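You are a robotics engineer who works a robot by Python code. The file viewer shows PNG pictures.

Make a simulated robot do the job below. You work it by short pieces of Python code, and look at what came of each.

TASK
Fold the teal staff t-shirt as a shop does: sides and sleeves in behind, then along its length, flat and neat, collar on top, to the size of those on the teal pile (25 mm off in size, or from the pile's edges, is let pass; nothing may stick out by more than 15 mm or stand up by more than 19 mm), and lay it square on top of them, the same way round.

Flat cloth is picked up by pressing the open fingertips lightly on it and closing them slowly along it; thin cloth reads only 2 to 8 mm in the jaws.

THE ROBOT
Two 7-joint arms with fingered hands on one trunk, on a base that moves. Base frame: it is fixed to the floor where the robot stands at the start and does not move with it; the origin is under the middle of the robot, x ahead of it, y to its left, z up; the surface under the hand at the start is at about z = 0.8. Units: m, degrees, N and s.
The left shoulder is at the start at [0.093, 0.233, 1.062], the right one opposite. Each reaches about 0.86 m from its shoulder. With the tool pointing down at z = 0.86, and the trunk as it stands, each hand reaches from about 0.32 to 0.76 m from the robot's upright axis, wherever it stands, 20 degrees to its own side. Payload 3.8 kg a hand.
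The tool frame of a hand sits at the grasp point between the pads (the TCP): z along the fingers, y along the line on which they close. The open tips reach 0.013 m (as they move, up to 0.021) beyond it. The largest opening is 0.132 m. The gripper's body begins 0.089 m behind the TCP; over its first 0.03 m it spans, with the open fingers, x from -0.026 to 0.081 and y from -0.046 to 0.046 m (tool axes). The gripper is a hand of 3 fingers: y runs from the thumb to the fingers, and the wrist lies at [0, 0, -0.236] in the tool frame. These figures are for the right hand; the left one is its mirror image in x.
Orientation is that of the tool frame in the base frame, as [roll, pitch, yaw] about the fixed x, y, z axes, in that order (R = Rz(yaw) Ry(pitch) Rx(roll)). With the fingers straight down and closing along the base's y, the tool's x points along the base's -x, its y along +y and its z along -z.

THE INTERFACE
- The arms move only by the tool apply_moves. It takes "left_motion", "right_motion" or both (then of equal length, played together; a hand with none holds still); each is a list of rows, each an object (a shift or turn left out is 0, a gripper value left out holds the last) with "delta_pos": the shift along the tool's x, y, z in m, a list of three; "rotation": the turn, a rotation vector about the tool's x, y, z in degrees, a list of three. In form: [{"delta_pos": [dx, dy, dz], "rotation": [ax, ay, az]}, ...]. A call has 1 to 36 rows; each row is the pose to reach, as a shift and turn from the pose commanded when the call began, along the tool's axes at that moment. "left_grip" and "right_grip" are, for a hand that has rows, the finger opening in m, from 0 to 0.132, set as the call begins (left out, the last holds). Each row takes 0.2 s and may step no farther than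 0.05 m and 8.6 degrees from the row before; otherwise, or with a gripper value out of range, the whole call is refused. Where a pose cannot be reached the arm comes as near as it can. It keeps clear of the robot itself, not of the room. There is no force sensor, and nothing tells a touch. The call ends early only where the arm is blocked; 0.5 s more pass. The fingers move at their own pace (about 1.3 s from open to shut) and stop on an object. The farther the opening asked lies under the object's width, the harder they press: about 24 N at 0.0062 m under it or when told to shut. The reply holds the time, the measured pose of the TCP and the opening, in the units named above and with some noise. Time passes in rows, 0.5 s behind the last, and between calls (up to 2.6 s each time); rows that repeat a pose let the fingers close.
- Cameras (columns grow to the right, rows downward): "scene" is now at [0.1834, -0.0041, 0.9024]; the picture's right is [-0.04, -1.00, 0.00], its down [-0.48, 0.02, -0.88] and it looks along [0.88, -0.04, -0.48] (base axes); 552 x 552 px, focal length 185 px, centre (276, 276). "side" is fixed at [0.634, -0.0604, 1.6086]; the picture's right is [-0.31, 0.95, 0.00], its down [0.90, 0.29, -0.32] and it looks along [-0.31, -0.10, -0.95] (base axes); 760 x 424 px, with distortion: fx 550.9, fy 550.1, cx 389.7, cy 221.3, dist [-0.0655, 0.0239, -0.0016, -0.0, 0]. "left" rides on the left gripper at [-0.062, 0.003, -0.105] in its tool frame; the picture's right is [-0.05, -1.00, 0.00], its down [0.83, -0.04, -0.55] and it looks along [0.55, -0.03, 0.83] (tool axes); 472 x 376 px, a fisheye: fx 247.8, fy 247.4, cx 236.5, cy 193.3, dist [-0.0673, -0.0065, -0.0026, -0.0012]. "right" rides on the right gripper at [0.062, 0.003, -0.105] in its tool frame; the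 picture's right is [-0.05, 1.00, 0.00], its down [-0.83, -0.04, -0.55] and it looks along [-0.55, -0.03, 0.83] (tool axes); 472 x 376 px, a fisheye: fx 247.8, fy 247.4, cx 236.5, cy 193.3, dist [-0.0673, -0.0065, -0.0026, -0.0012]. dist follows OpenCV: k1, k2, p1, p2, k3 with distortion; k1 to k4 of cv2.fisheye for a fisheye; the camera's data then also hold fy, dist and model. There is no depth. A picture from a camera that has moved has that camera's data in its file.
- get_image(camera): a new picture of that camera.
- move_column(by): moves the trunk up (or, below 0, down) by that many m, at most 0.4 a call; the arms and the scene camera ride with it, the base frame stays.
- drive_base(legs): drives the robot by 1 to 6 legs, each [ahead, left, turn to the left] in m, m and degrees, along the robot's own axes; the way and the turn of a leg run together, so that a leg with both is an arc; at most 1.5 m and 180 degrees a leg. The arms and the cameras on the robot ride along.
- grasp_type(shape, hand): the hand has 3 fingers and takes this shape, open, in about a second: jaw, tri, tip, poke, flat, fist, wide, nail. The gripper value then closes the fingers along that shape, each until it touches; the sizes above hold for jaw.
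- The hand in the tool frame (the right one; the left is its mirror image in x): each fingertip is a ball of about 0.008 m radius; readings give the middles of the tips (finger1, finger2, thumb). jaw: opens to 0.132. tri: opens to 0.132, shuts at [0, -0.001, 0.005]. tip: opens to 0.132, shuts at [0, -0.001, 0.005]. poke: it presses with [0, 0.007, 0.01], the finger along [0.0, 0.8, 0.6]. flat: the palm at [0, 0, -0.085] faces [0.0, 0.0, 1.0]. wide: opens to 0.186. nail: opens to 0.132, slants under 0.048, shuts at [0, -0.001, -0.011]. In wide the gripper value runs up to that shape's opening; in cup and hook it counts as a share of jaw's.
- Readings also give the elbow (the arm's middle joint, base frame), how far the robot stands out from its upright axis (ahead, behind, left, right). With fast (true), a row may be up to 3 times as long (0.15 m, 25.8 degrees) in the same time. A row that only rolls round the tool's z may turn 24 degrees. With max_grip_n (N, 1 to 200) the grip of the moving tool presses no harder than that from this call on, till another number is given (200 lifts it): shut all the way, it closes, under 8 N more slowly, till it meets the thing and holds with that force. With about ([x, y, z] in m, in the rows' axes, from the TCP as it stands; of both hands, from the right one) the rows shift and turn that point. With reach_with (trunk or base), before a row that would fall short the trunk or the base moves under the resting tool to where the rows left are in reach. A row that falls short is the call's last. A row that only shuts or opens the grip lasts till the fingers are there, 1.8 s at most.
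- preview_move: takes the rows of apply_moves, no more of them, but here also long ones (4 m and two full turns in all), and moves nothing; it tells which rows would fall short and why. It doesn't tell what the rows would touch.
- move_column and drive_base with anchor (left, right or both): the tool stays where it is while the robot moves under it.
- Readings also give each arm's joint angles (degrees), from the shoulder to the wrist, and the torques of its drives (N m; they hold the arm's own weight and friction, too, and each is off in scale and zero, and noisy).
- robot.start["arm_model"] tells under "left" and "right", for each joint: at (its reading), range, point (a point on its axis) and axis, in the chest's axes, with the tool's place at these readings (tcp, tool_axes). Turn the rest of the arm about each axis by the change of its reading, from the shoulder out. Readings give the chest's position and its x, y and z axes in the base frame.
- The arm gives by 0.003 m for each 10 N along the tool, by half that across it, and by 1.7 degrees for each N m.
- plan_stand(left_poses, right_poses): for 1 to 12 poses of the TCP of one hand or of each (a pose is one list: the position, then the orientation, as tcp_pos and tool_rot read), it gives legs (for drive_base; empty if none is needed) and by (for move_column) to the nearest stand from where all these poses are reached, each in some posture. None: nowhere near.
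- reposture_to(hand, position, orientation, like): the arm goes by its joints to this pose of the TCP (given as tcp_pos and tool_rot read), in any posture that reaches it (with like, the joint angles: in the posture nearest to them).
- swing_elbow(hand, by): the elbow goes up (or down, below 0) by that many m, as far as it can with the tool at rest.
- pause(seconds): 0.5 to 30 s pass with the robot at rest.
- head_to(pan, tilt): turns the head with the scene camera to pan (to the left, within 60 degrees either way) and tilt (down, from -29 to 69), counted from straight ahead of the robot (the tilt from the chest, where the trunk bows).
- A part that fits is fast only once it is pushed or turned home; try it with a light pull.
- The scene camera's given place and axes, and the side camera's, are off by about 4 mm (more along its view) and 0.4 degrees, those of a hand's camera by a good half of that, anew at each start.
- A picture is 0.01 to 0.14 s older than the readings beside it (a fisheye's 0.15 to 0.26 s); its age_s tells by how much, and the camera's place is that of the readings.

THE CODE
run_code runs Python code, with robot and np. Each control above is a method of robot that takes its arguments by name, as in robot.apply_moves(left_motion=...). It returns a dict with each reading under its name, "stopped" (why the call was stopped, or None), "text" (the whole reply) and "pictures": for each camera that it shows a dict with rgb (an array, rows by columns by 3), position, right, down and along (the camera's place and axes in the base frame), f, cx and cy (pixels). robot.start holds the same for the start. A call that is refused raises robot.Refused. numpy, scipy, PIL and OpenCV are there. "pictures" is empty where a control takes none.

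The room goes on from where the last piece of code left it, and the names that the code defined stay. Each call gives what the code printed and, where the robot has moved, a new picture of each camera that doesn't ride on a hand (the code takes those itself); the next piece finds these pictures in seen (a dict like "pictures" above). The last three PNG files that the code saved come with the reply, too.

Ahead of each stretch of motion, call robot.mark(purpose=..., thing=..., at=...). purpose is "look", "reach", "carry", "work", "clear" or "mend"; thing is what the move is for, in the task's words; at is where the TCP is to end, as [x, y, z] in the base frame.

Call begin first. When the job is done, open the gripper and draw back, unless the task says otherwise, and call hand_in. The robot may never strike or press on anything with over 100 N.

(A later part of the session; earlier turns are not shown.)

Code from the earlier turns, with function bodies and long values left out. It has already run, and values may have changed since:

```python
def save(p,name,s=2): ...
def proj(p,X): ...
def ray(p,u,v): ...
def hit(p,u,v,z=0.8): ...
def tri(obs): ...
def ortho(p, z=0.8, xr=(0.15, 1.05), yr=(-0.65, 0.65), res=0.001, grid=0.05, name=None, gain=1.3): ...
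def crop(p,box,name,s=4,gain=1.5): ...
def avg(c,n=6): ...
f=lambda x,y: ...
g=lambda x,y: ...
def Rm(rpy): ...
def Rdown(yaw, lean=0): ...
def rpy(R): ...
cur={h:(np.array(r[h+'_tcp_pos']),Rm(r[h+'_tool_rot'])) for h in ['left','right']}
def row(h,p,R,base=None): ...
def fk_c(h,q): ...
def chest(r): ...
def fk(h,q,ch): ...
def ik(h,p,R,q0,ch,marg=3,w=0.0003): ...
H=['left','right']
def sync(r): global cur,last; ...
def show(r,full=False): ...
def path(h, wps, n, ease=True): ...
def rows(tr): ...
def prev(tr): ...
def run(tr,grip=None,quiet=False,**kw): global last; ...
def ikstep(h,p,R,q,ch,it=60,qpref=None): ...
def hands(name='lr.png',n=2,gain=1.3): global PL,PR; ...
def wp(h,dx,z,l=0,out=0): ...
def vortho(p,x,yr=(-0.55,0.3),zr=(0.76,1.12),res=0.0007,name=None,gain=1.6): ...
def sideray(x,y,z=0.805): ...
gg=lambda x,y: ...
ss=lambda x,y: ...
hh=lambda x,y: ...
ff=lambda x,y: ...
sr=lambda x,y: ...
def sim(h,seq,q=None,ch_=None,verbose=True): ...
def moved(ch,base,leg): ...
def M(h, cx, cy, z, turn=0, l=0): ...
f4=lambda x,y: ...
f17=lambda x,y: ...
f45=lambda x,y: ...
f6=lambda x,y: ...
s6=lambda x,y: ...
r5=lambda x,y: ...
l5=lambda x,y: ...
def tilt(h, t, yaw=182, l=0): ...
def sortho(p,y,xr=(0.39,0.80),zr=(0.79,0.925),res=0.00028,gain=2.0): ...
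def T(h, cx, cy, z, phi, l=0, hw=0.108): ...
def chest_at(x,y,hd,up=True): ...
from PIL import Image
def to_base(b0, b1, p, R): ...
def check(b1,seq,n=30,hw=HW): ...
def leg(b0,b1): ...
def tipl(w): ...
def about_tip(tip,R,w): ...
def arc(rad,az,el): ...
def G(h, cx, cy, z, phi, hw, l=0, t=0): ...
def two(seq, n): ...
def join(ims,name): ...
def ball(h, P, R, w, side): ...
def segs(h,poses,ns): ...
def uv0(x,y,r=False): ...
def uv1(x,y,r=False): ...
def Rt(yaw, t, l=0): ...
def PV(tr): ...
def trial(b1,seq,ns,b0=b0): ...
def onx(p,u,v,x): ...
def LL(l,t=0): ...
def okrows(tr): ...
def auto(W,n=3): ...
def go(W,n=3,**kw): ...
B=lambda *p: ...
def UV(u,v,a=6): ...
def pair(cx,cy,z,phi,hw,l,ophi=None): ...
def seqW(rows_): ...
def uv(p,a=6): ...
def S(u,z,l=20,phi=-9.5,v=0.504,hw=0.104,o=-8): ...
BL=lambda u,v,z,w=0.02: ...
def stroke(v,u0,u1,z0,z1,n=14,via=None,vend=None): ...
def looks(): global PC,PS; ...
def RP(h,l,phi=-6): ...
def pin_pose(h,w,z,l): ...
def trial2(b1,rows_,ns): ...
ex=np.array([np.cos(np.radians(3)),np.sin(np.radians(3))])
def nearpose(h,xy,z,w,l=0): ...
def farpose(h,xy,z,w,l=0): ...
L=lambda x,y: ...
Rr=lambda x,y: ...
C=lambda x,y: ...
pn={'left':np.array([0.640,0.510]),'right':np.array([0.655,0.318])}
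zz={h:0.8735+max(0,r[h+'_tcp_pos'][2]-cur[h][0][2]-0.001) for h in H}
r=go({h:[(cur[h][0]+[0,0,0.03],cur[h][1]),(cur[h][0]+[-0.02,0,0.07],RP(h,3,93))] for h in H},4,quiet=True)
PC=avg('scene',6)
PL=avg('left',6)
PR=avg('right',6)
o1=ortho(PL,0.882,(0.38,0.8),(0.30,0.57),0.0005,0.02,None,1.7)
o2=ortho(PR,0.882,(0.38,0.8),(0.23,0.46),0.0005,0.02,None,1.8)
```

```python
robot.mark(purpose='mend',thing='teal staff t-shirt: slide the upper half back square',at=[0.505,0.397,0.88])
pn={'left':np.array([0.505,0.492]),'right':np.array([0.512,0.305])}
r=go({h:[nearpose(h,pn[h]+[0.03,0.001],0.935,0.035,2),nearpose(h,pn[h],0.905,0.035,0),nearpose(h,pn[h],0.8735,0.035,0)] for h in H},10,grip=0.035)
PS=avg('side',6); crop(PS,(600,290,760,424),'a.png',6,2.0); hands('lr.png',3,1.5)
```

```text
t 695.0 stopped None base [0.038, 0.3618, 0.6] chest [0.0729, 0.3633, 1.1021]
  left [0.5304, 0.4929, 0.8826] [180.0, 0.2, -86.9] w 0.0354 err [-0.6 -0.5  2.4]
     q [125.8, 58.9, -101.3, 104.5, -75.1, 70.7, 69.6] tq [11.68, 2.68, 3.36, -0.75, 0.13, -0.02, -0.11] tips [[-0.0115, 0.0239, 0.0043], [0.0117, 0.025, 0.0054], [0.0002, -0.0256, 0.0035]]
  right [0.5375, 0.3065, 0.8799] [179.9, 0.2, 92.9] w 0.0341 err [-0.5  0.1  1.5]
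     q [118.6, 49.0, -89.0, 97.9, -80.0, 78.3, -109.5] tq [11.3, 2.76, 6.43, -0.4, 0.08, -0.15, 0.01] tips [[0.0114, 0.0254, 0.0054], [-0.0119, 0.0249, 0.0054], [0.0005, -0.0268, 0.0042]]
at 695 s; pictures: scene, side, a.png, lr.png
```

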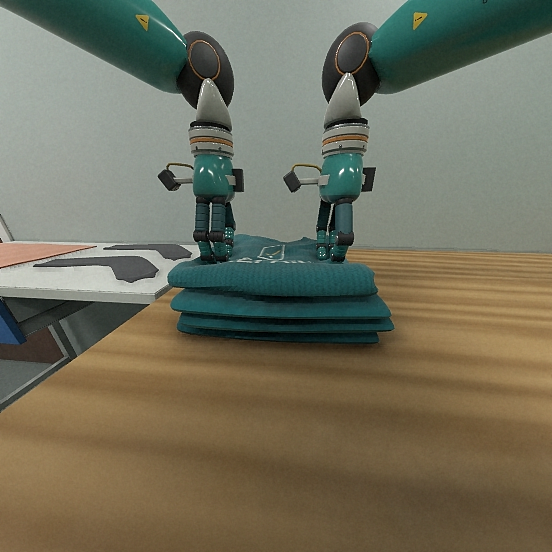

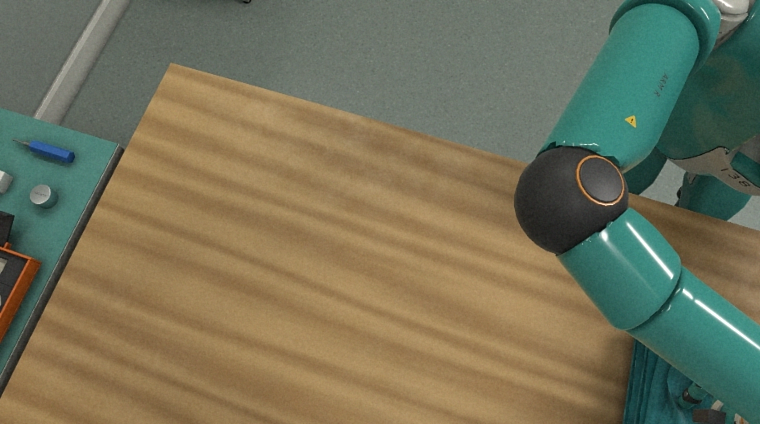

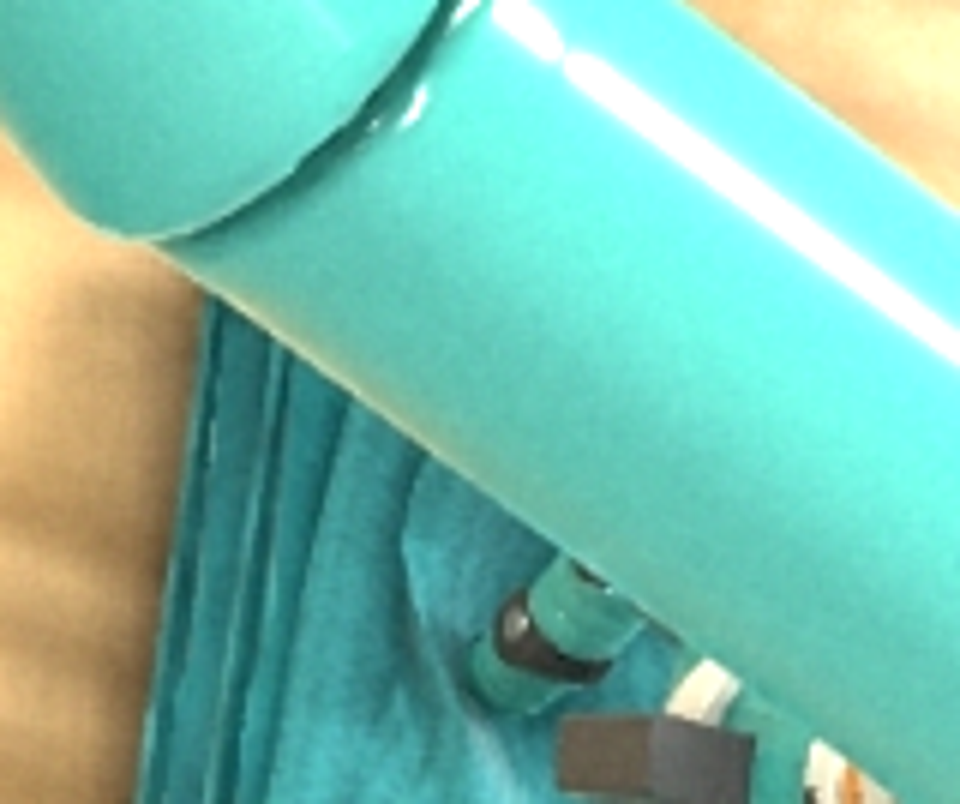

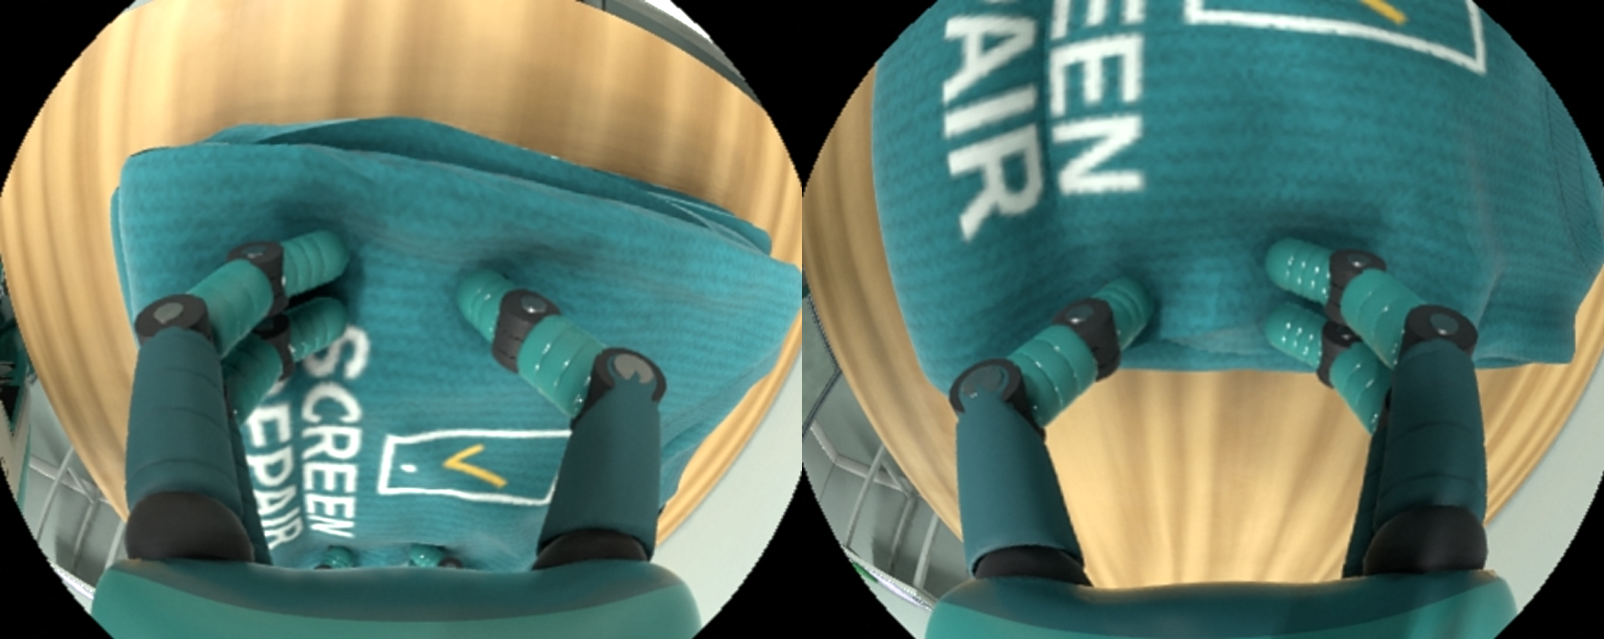

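```python
zz={'left':0.8752,'right':0.8744}; dd={'left':0.027,'right':0.019}
tr={h:segs(h,[nearpose(h,pn[h],zz[h],0.035,0),nearpose(h,pn[h]-ex*dd[h],zz[h],0.035,0)],[1,5]) for h in H}
r=run(tr)
PC=avg('scene',6); crop(PC,(155,220,400,325),'c.png',6,1.6); hands('lr.png',3,1.5)
PS=avg('side',6); crop(PS,(600,290,760,424),'a.png',6,2.0)
```

```text
t 696.6 stopped None base [0.0381, 0.3618, 0.6] chest [0.0738, 0.3635, 1.1018]
  left [0.5052, 0.4913, 0.8829] [-179.8, 0.1, -86.9] w 0.0357 err [ 1.2 -0.6  1. ]
     q [126.6, 60.7, -101.2, 110.9, -76.6, 69.9, 74.4] tq [11.13, 2.93, 3.28, 0.82, 0.72, 0.34, -0.01] tips [[-0.0115, 0.0271, 0.0055], [0.0117, 0.025, 0.0054], [0.0005, -0.0272, 0.0038]]
  right [0.5204, 0.3057, 0.8797] [179.7, 0.1, 92.9] w 0.0361 err [1.4 0.3 0.4]
     q [118.7, 50.3, -88.8, 102.6, -80.7, 77.9, -106.2] tq [11.1, 2.59, 6.2, -0.33, 0.68, 0.34, -0.09] tips [[0.0116, 0.0259, 0.0054], [-0.0119, 0.0261, 0.0055], [0.0002, -0.0256, 0.0034]]
at 697 s; pictures: scene, side, c.png, lr.png, a.png
```

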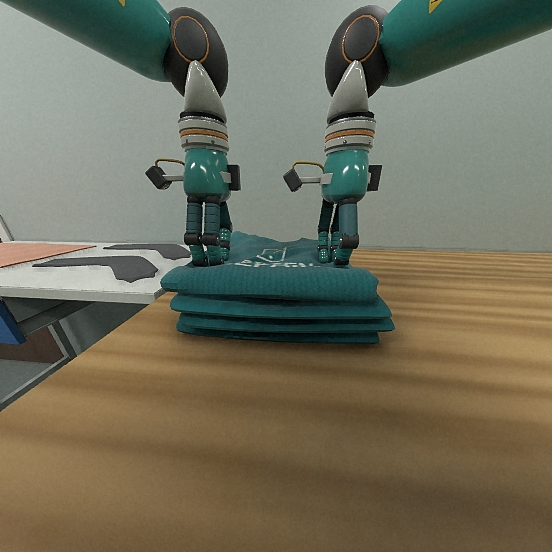

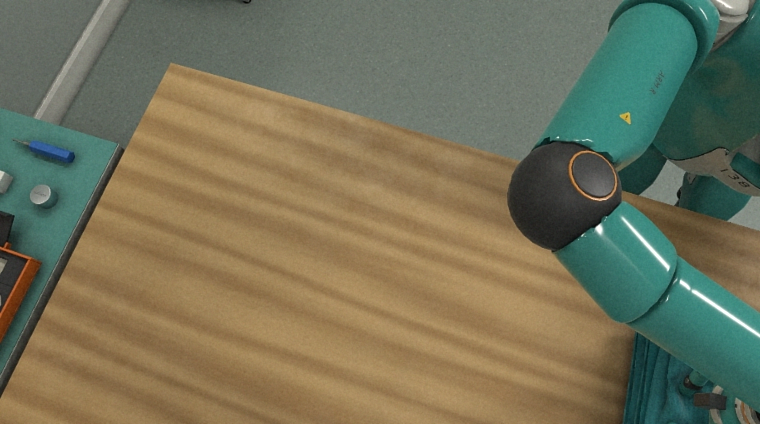

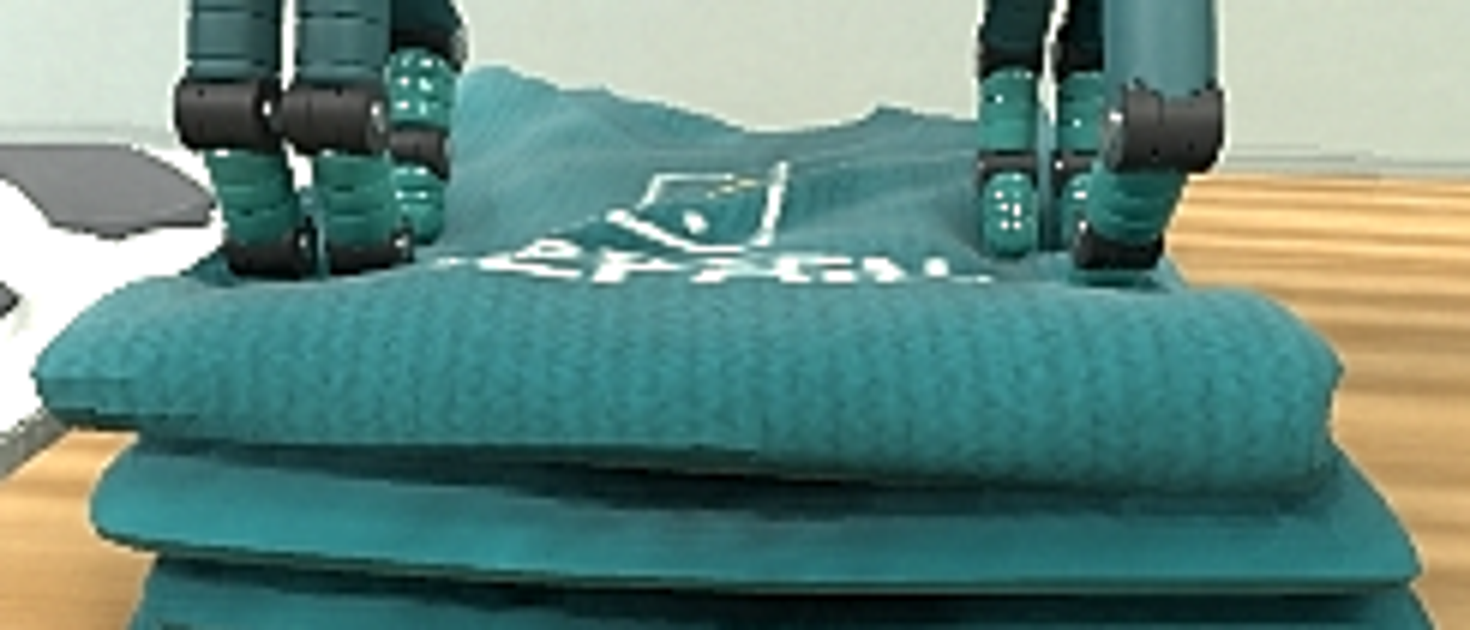

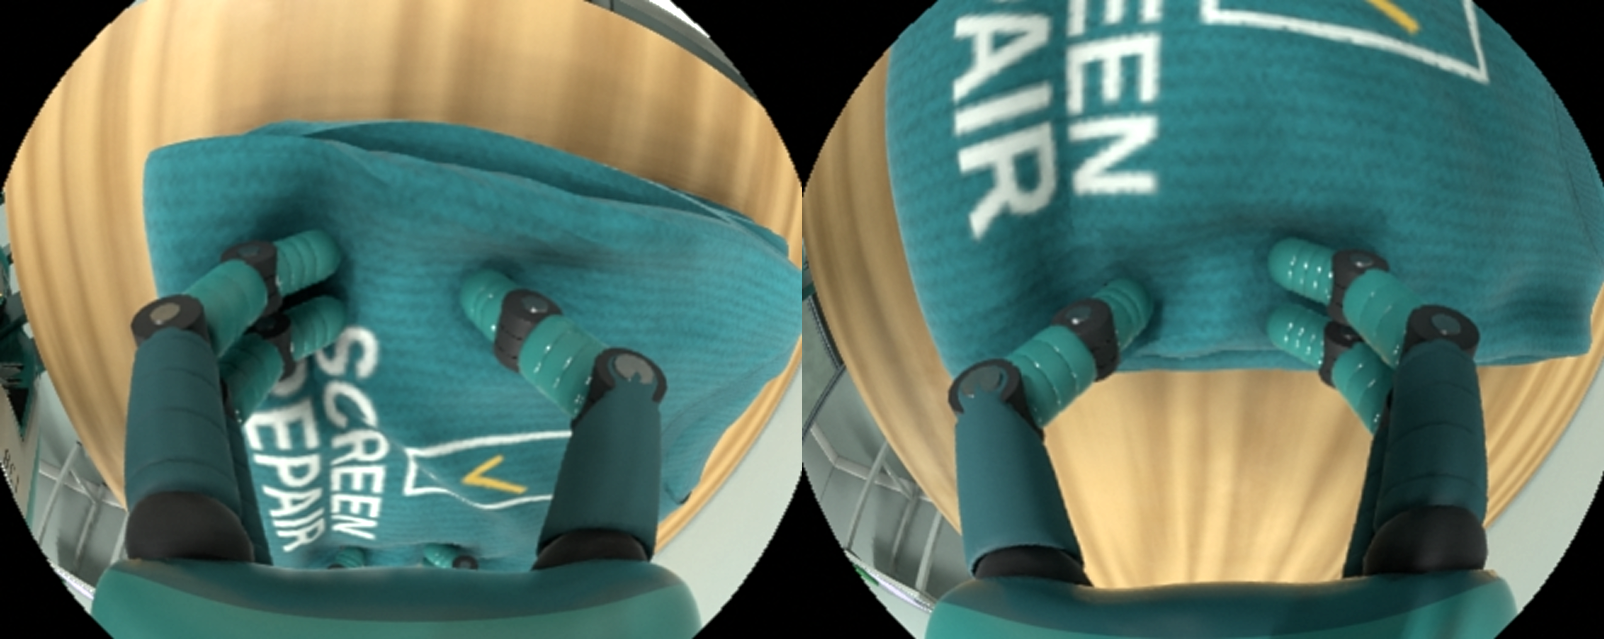

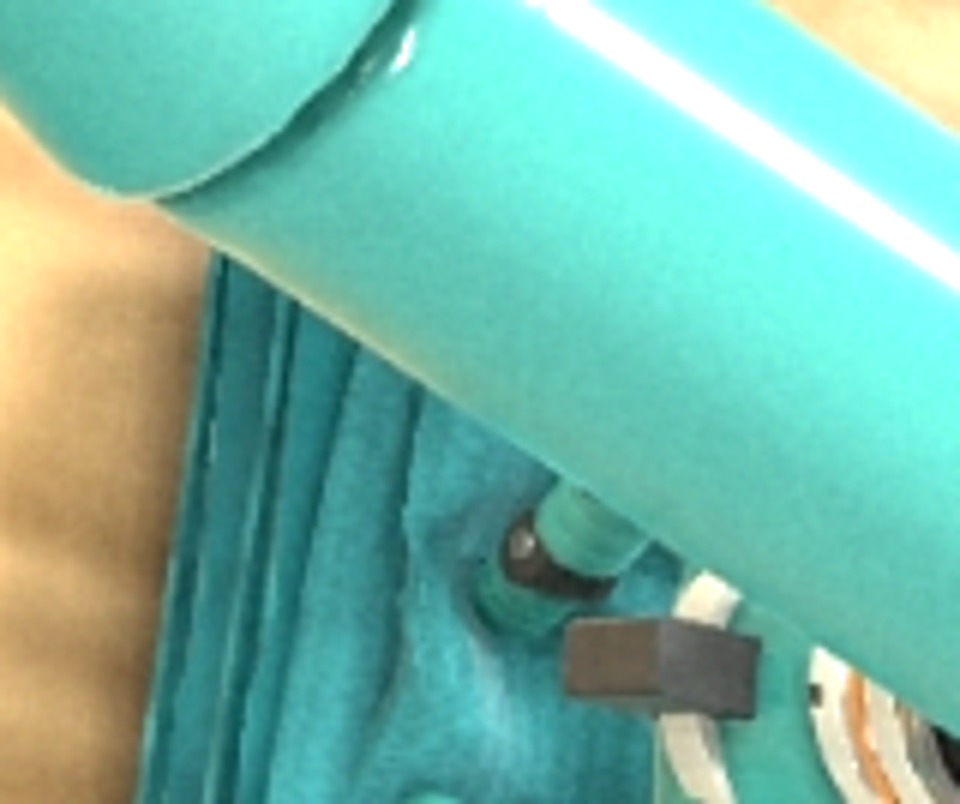

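```python
robot.mark(purpose='clear',thing='teal staff t-shirt on the pile',at=[0.56,0.40,0.99])
r=go({h:[(cur[h][0]+[0,0,0.04],cur[h][1]),(cur[h][0]+[0.05,0.0,0.115],RP(h,3,93))] for h in H},6,grip=0.06)
PL=avg('left',6); PR=avg('right',6); PC=avg('scene',8); crop(PC,(155,220,400,325),'c.png',6,1.6)
o1=ortho(PL,0.882,(0.38,0.8),(0.24,0.57),0.0005,0.02,None,1.6); o2=ortho(PR,0.882,(0.38,0.8),(0.23,0.46),0.0005,0.02,None,1.7); join([o1,o2],'o.png')
hands('lr.png',3,1.5); print(PL['position'],PR['position'])
```

```text
t 698.7 stopped None base [0.0381, 0.3618, 0.6] chest [0.0736, 0.3636, 1.1024]
  left [0.5541, 0.492, 0.9971] [-177.1, 0.1, -86.9] w 0.0606 err [0.1 0.1 0.2]
     q [135.0, 60.5, -96.1, 97.6, -67.7, 82.0, 64.2] tq [15.09, 2.7, 5.08, -1.62, -0.15, 0.08, -0.03] tips [[-0.0123, 0.0386, 0.005], [0.0119, 0.0384, 0.0051], [-0.0002, -0.0384, 0.0043]]
  right [0.5682, 0.3054, 0.9938] [177.3, -0.2, 93.0] w 0.0614 err [-0.8  0.  -0.5]
     q [127.5, 50.1, -83.8, 89.4, -73.3, 88.4, -116.2] tq [14.03, 3.73, 8.27, -1.34, -0.08, 0.01, 0.02] tips [[0.0124, 0.0381, 0.0047], [-0.0117, 0.0394, 0.0052], [0.0009, -0.0398, 0.0041]]
[0.542 0.553 1.1  ] [0.563 0.367 1.098]
at 699 s; pictures: scene, side, c.png, o.png, lr.png
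```

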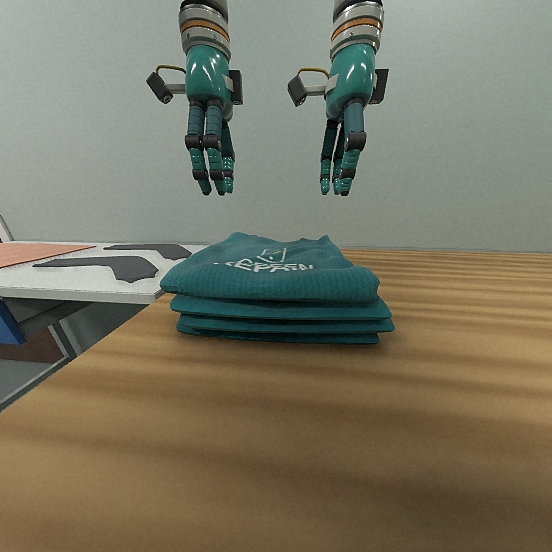

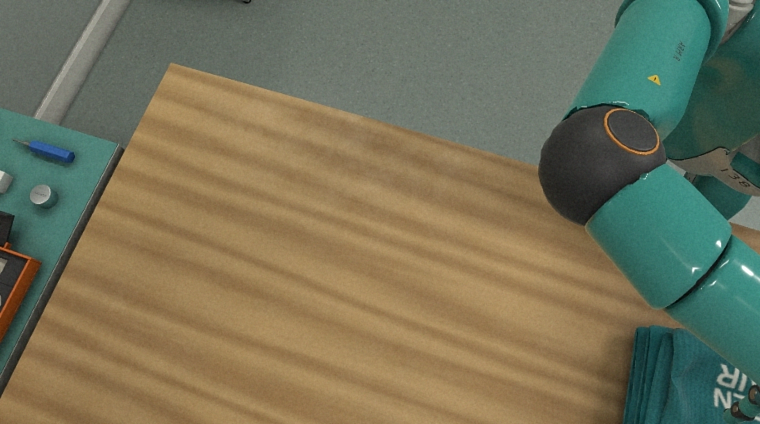

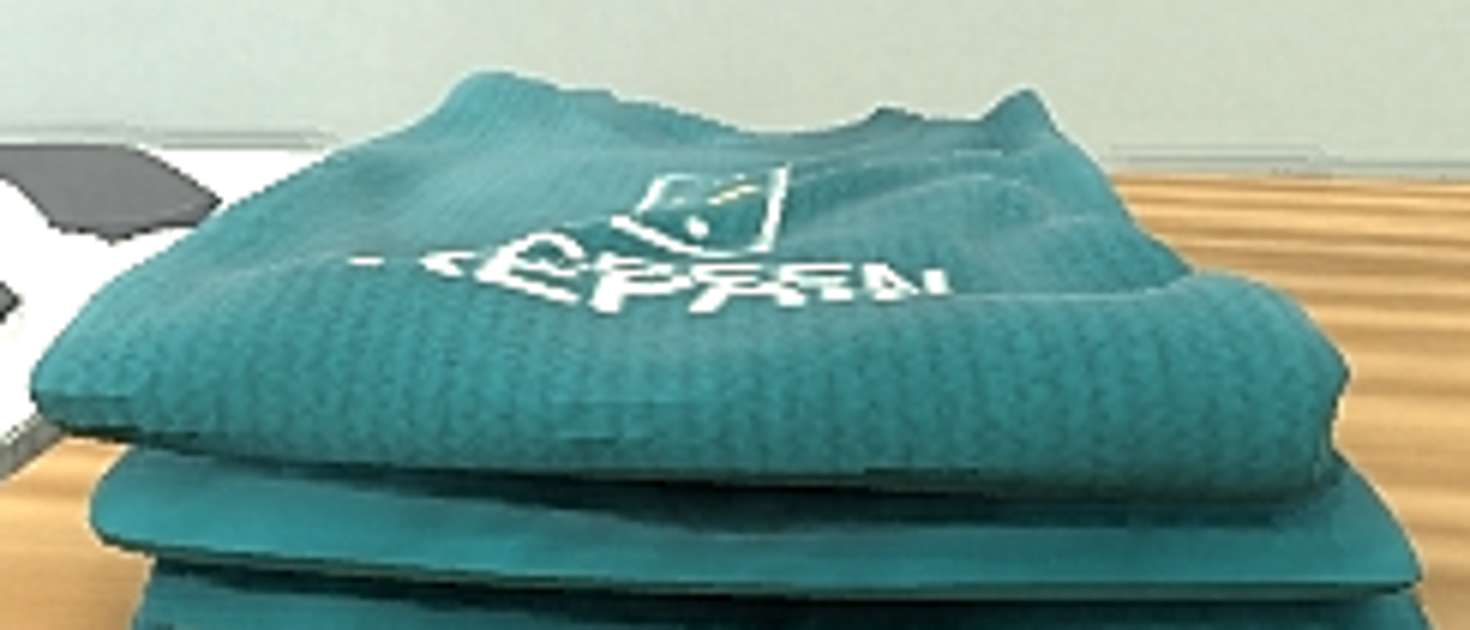

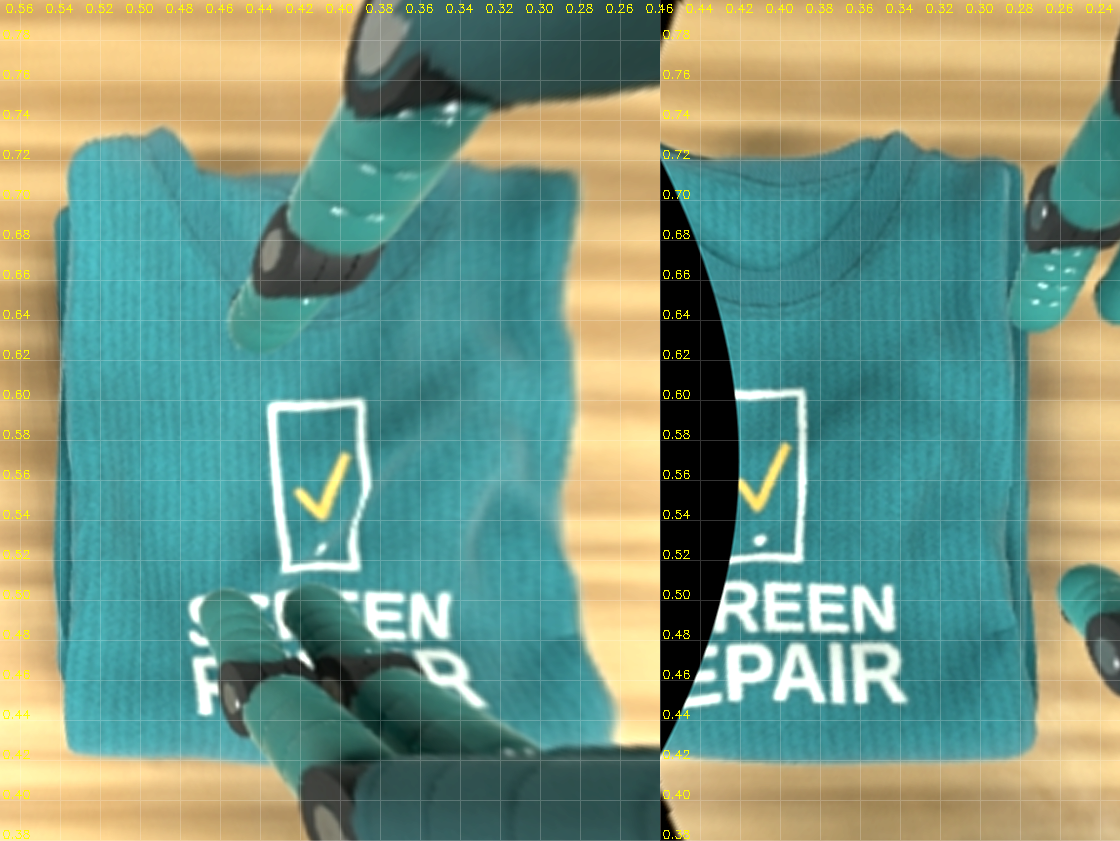

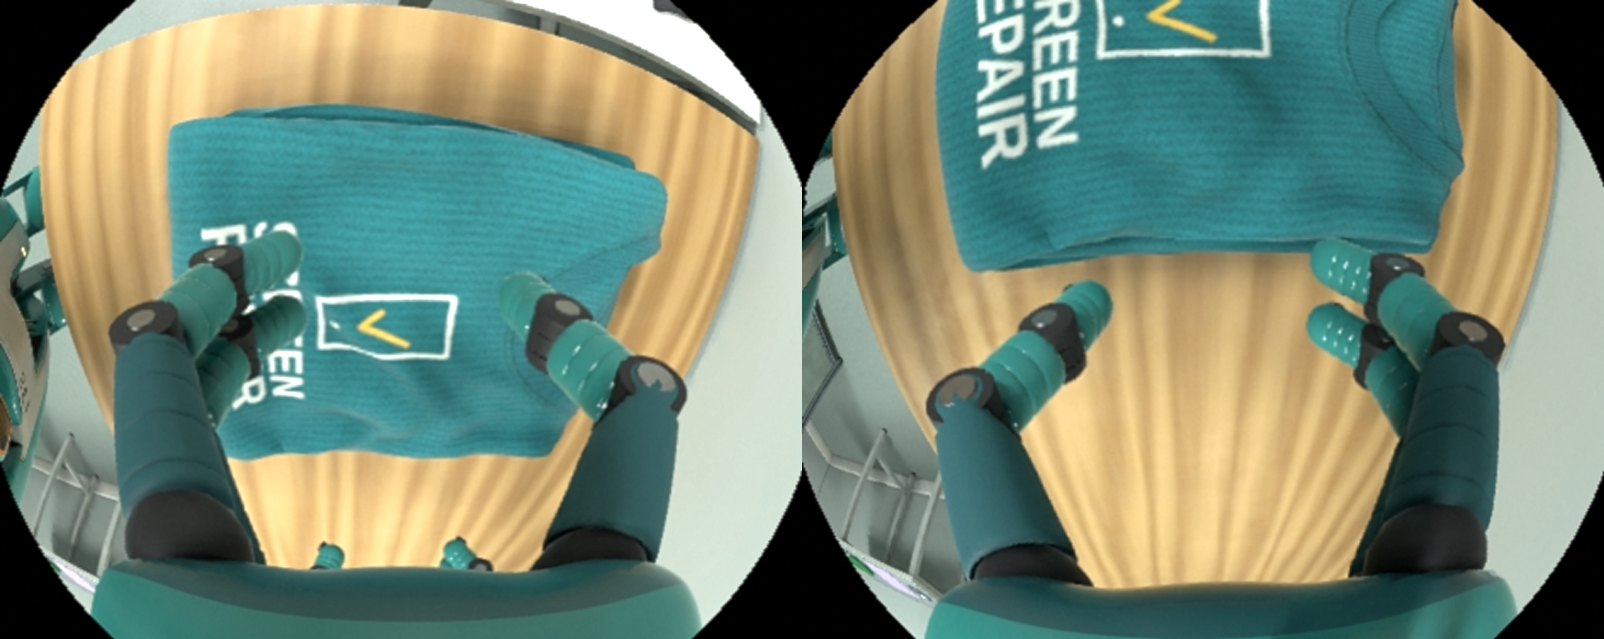

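```python
robot.mark(purpose='mend',thing='teal staff t-shirt: lengthen the upper half',at=[0.70,0.405,0.88])
pn={'left':np.array([0.603,0.498]),'right':np.array([0.612,0.308])}
r=go({h:[nearpose(h,pn[h]-[0.01,0],0.93,0.07,1),nearpose(h,pn[h],0.90,0.07,0),nearpose(h,pn[h],0.874,0.07,0)] for h in H},8,grip=0.07)
hands('lr.png',3,1.5)
```

```text
t 700.8 stopped None base [0.0381, 0.3618, 0.6] chest [0.0729, 0.3635, 1.1026]
  left [0.6462, 0.4999, 0.8822] [180.0, -0.3, -86.9] w 0.0696 err [-0.2 -0.4  1.5]
     q [121.2, 47.5, -99.3, 71.5, -70.2, 75.9, 48.2] tq [15.25, 4.19, 3.64, -1.08, 0.03, 0.04, -0.09] tips [[-0.0118, 0.0427, 0.0043], [0.0116, 0.0424, 0.0053], [-0.0004, -0.0441, 0.0038]]
  right [0.6552, 0.3101, 0.8793] [179.8, -0.2, 92.9] w 0.0686 err [-0.2 -0.2  0.4]
     q [116.3, 36.2, -86.9, 61.8, -78.8, 83.0, -132.8] tq [13.97, 4.72, 5.9, -0.68, 0.05, 0.09, 0.01] tips [[0.0128, 0.0427, 0.0048], [-0.0118, 0.0435, 0.0057], [0.0003, -0.0431, 0.0045]]
at 701 s; pictures: scene, side, lr.png
```

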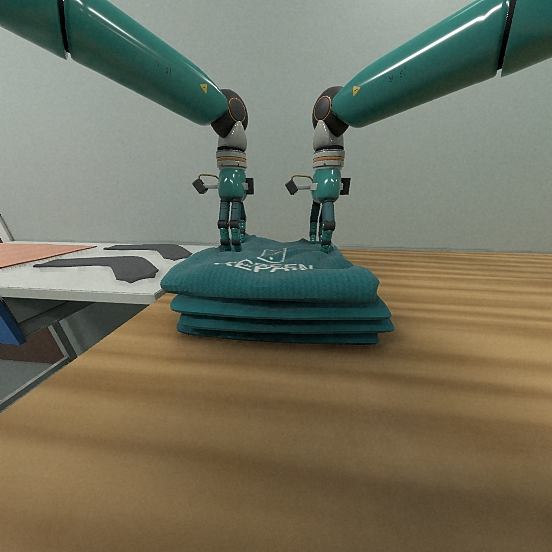

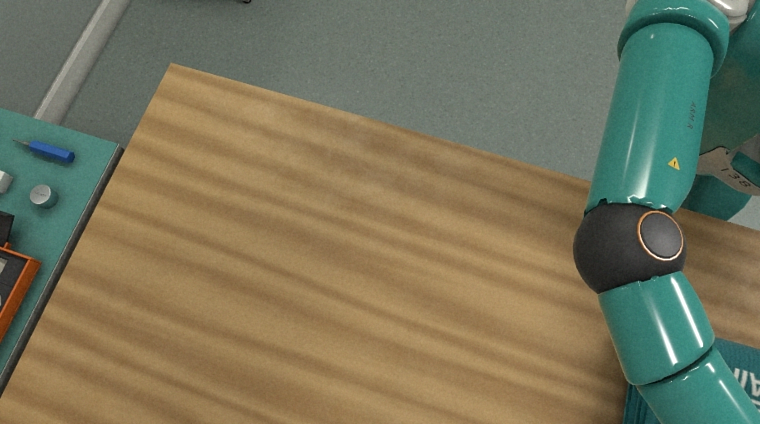

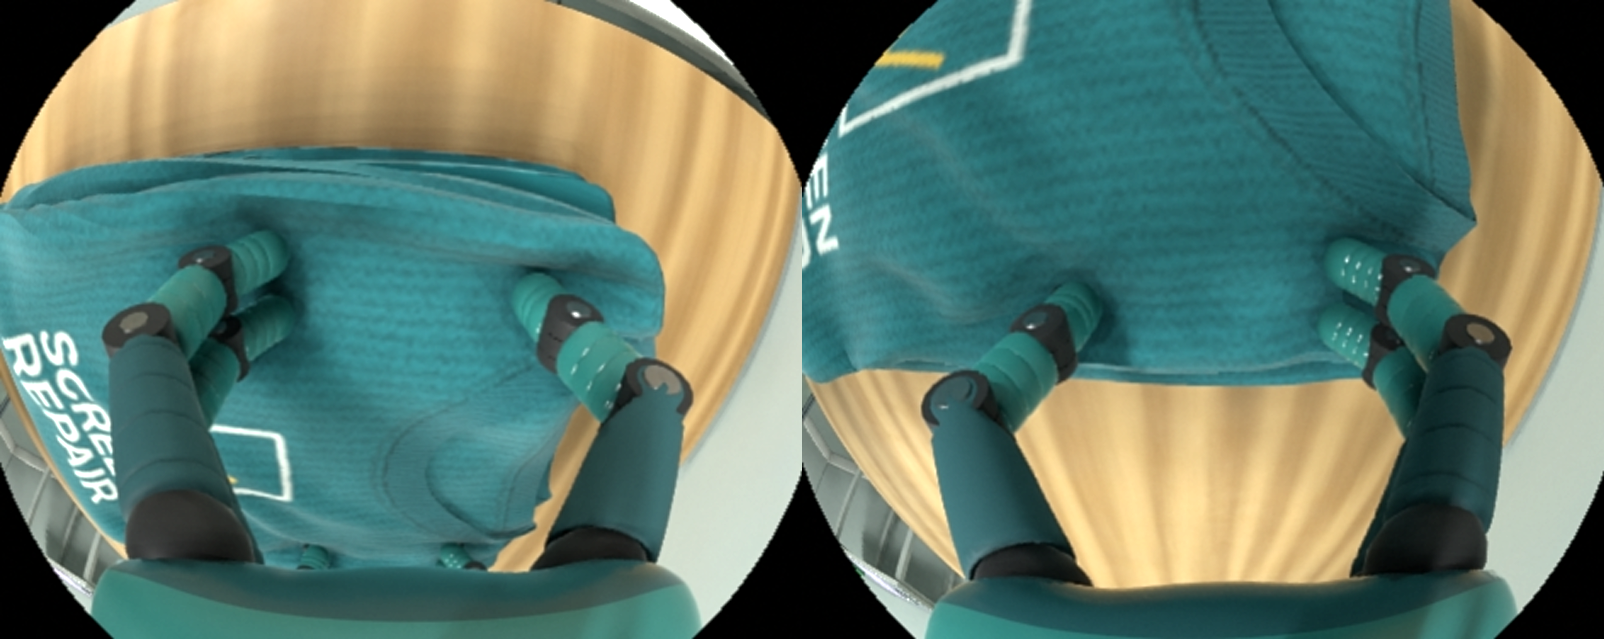

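```python
zz={'left':0.8749,'right':0.874}
tr={h:segs(h,[nearpose(h,pn[h],zz[h],0.07,0),nearpose(h,pn[h]+ex*0.025,zz[h],0.07,0)],[1,4]) for h in H}
r=run(tr)
PC=avg('scene',6); crop(PC,(155,220,400,325),'c.png',6,1.6); hands('lr.png',3,1.5)
```

```text
t 702.4 stopped None base [0.0381, 0.3618, 0.6] chest [0.0729, 0.3634, 1.1024]
  left [0.6704, 0.5018, 0.8817] [179.9, -0.3, -86.9] w 0.0704 err [-1.   0.2  0.1]
     q [120.0, 43.8, -98.5, 62.2, -69.5, 77.9, 43.0] tq [17.2, 5.08, 3.45, -1.62, -0.52, -0.34, -0.04] tips [[-0.0127, 0.0446, 0.0046], [0.0121, 0.0443, 0.0053], [-0.0004, -0.0441, 0.0038]]
  right [0.6791, 0.3115, 0.8788] [179.9, -0.2, 92.9] w 0.0721 err [-1.3 -0.1 -0.1]
     q [116.2, 31.3, -86.6, 50.4, -78.5, 84.5, -139.3] tq [15.53, 5.45, 5.26, -0.79, -0.24, -0.28, 0.0] tips [[0.0122, 0.0426, 0.0047], [-0.0116, 0.0446, 0.006], [-0.0003, -0.0458, 0.0035]]
at 703 s; pictures: scene, side, c.png, lr.png
```

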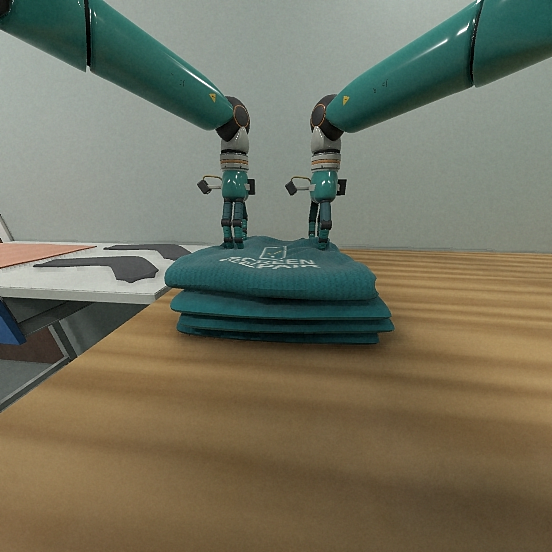

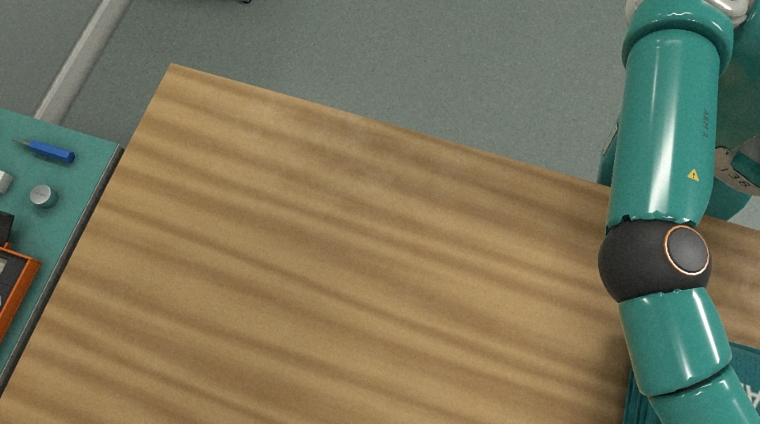

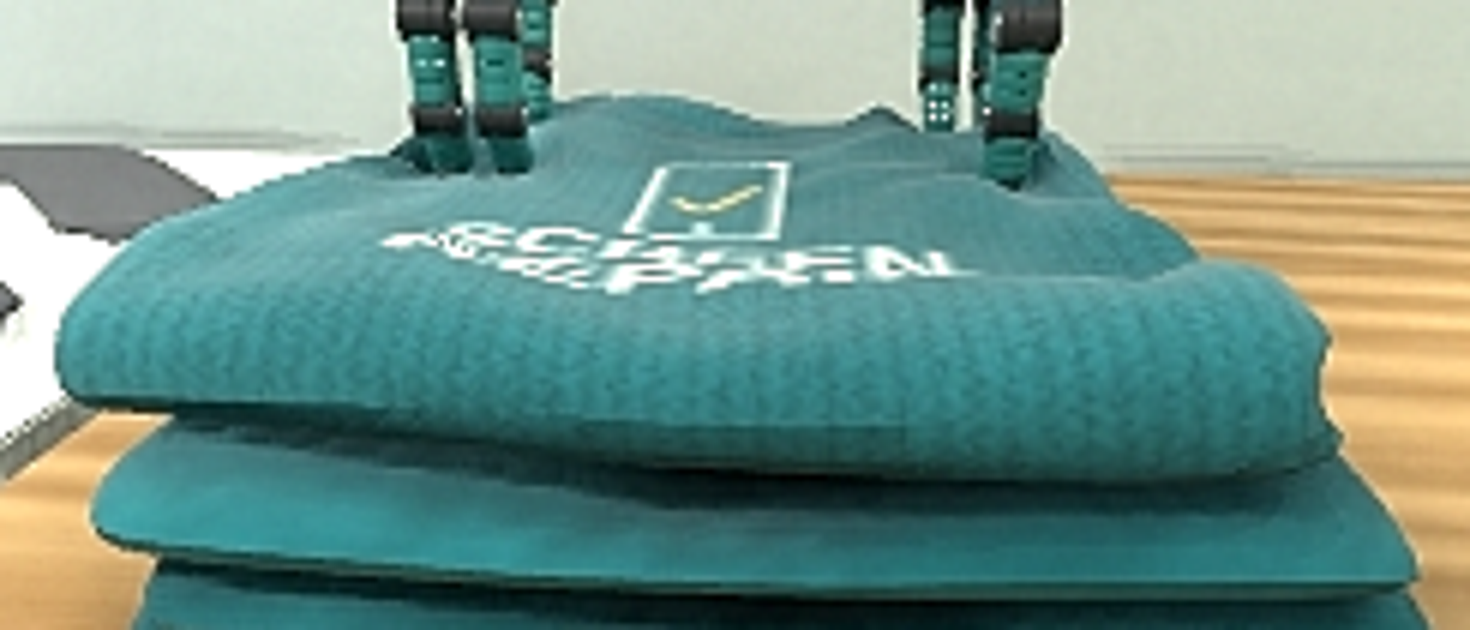

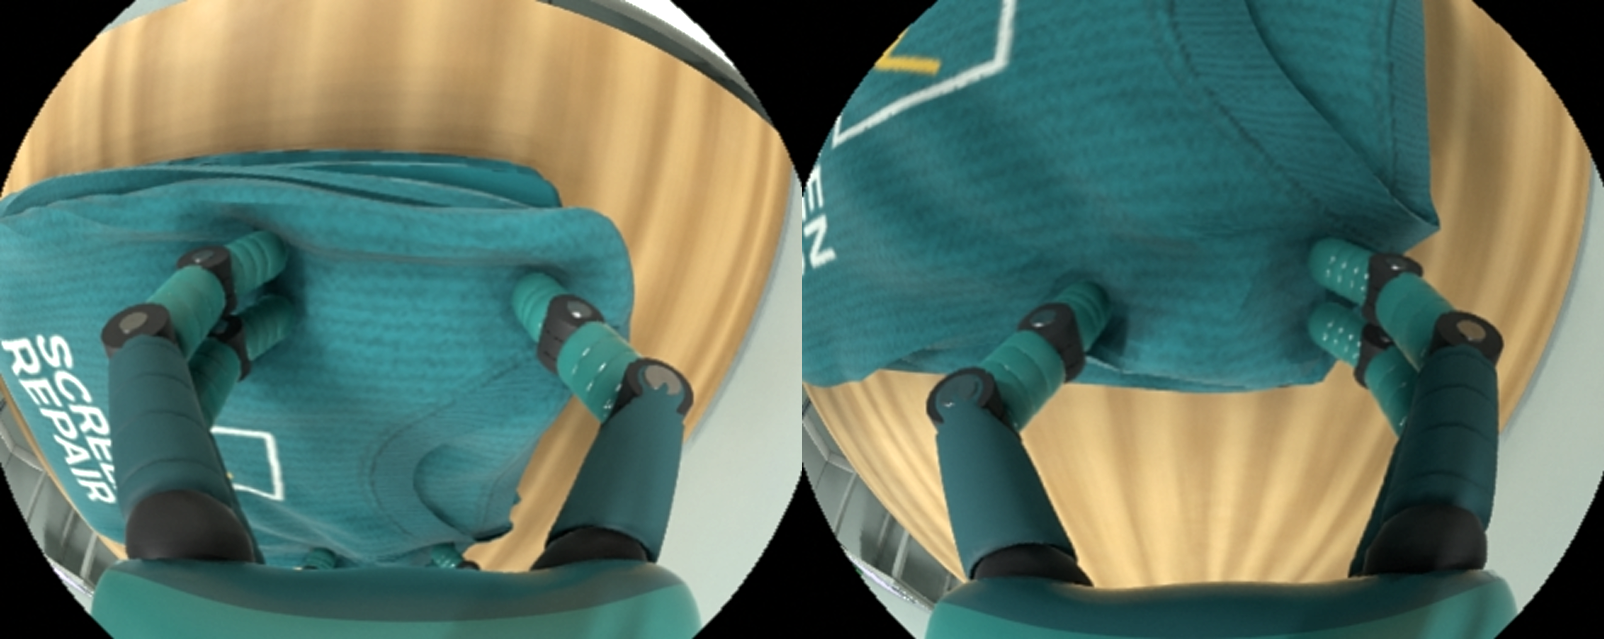

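```python
PS=avg('side',6); PC=avg('scene',6)
hands('lr.png',3,1.3)
crop(PC,(155,200,400,335),'sc.png',4,1.5)
o=ortho(PS,0.88,(0.33,0.85),(0.18,0.62),0.0006,0.05,'o.png',1.5)
```

```text
at 704 s; pictures: lr.png, sc.png, o.png
```

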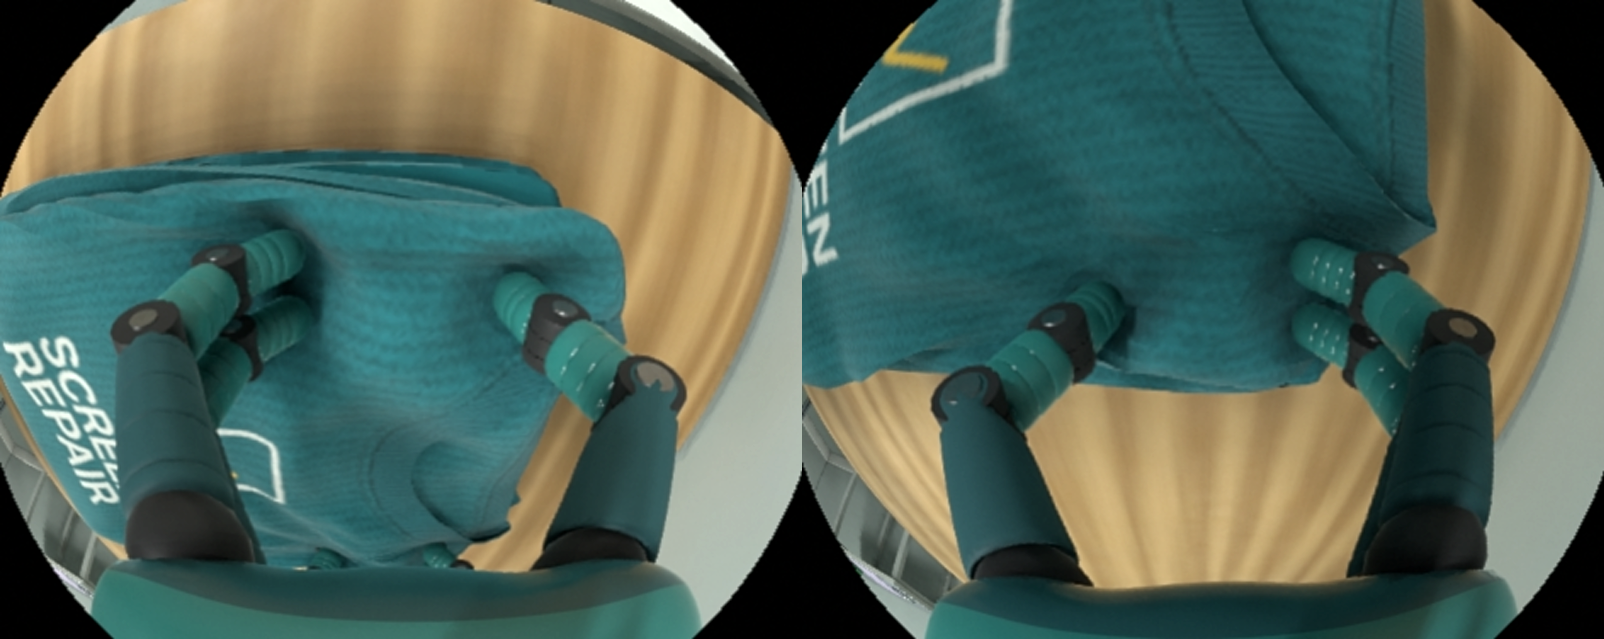

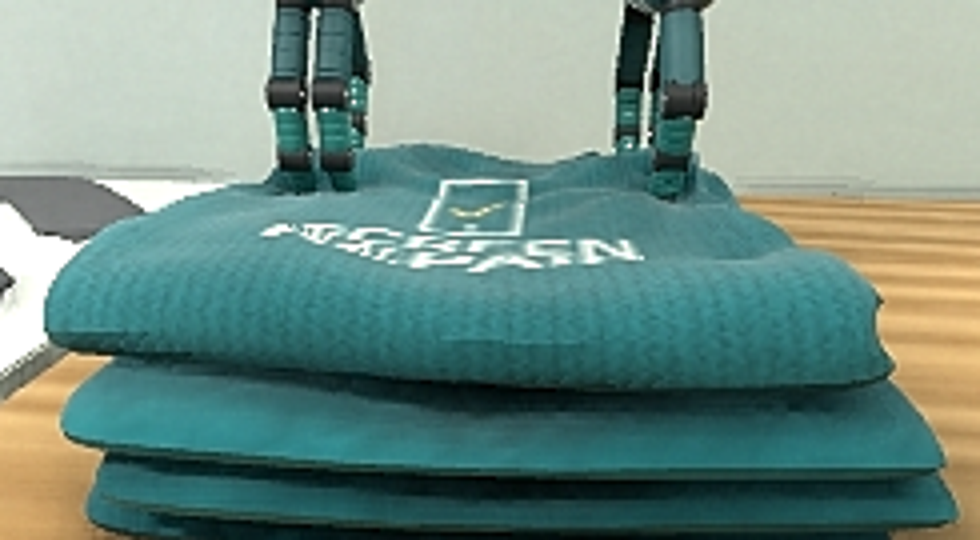

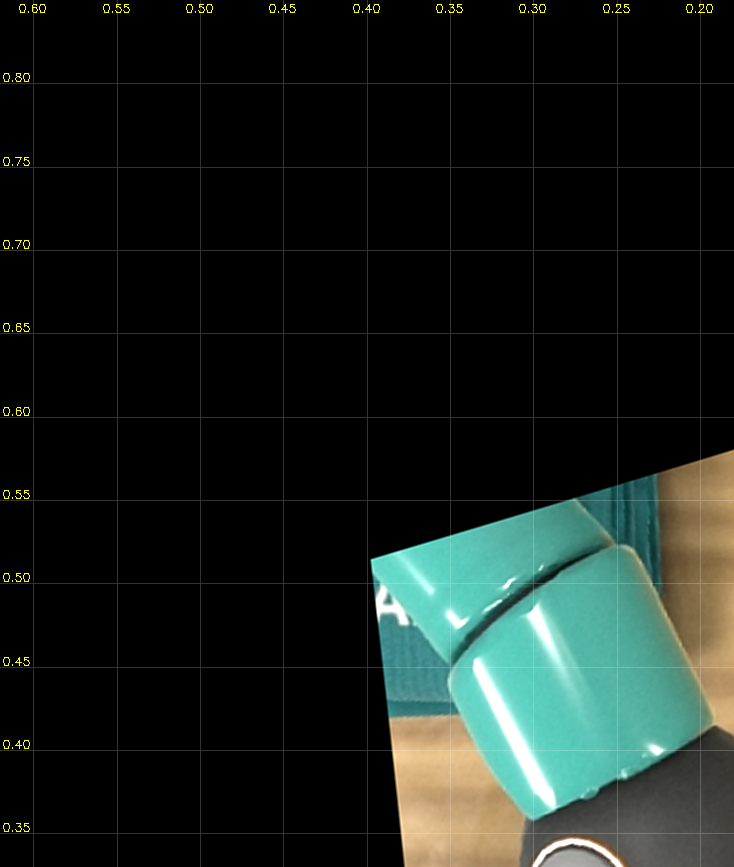

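```python
for z in (0.86,0.875,0.885):
    print('z',z)
    for nm,p,u,v in [('Rneck',PR,(1435-802)/1.7,228/1.7),('Rback',PR,(1428-802)/1.7,100/1.7),('Rsh',PR,(1325-802)/1.7,380/1.7),('Lsh',PL,622/1.7,250/1.7),('Lsh2',PL,585/1.7,210/1.7),('Lneck',PL,520/1.7,495/1.7),('pileL',PL,555/1.7,185/1.7)]:
        print(nm,np.round(hit(p,u,v,z),3))
a=ortho(PL,0.878,(0.52,0.82),(0.22,0.60),0.0005,0.05,None,1.5)
b=ortho(PR,0.878,(0.52,0.82),(0.22,0.60),0.0005,0.05,None,1.5)
Image.fromarray(np.hstack([a,b])).save('o2.png')
```

```text
z 0.86
Rneck [0.76  0.335 0.86 ]
Rback [0.75 0.38 0.86]
Rsh [0.727 0.268 0.86 ]
Lsh [0.747 0.523 0.86 ]
Lsh2 [0.728 0.534 0.86 ]
Lneck [0.75  0.375 0.86 ]
pileL [0.715 0.54  0.86 ]
z 0.875
Rneck [0.75  0.339 0.875]
Rback [0.742 0.379 0.875]
Rsh [0.721 0.281 0.875]
Lsh [0.737 0.528 0.875]
Lsh2 [0.72  0.538 0.875]
Lneck [0.74  0.398 0.875]
pileL [0.709 0.543 0.875]
z 0.885
Rneck [0.743 0.343 0.885]
Rback [0.736 0.379 0.885]
Rsh [0.718 0.29  0.885]
Lsh [0.73  0.531 0.885]
Lsh2 [0.715 0.54  0.885]
Lneck [0.733 0.413 0.885]
pileL [0.704 0.545 0.885]
at 704 s; pictures: o2.png
```

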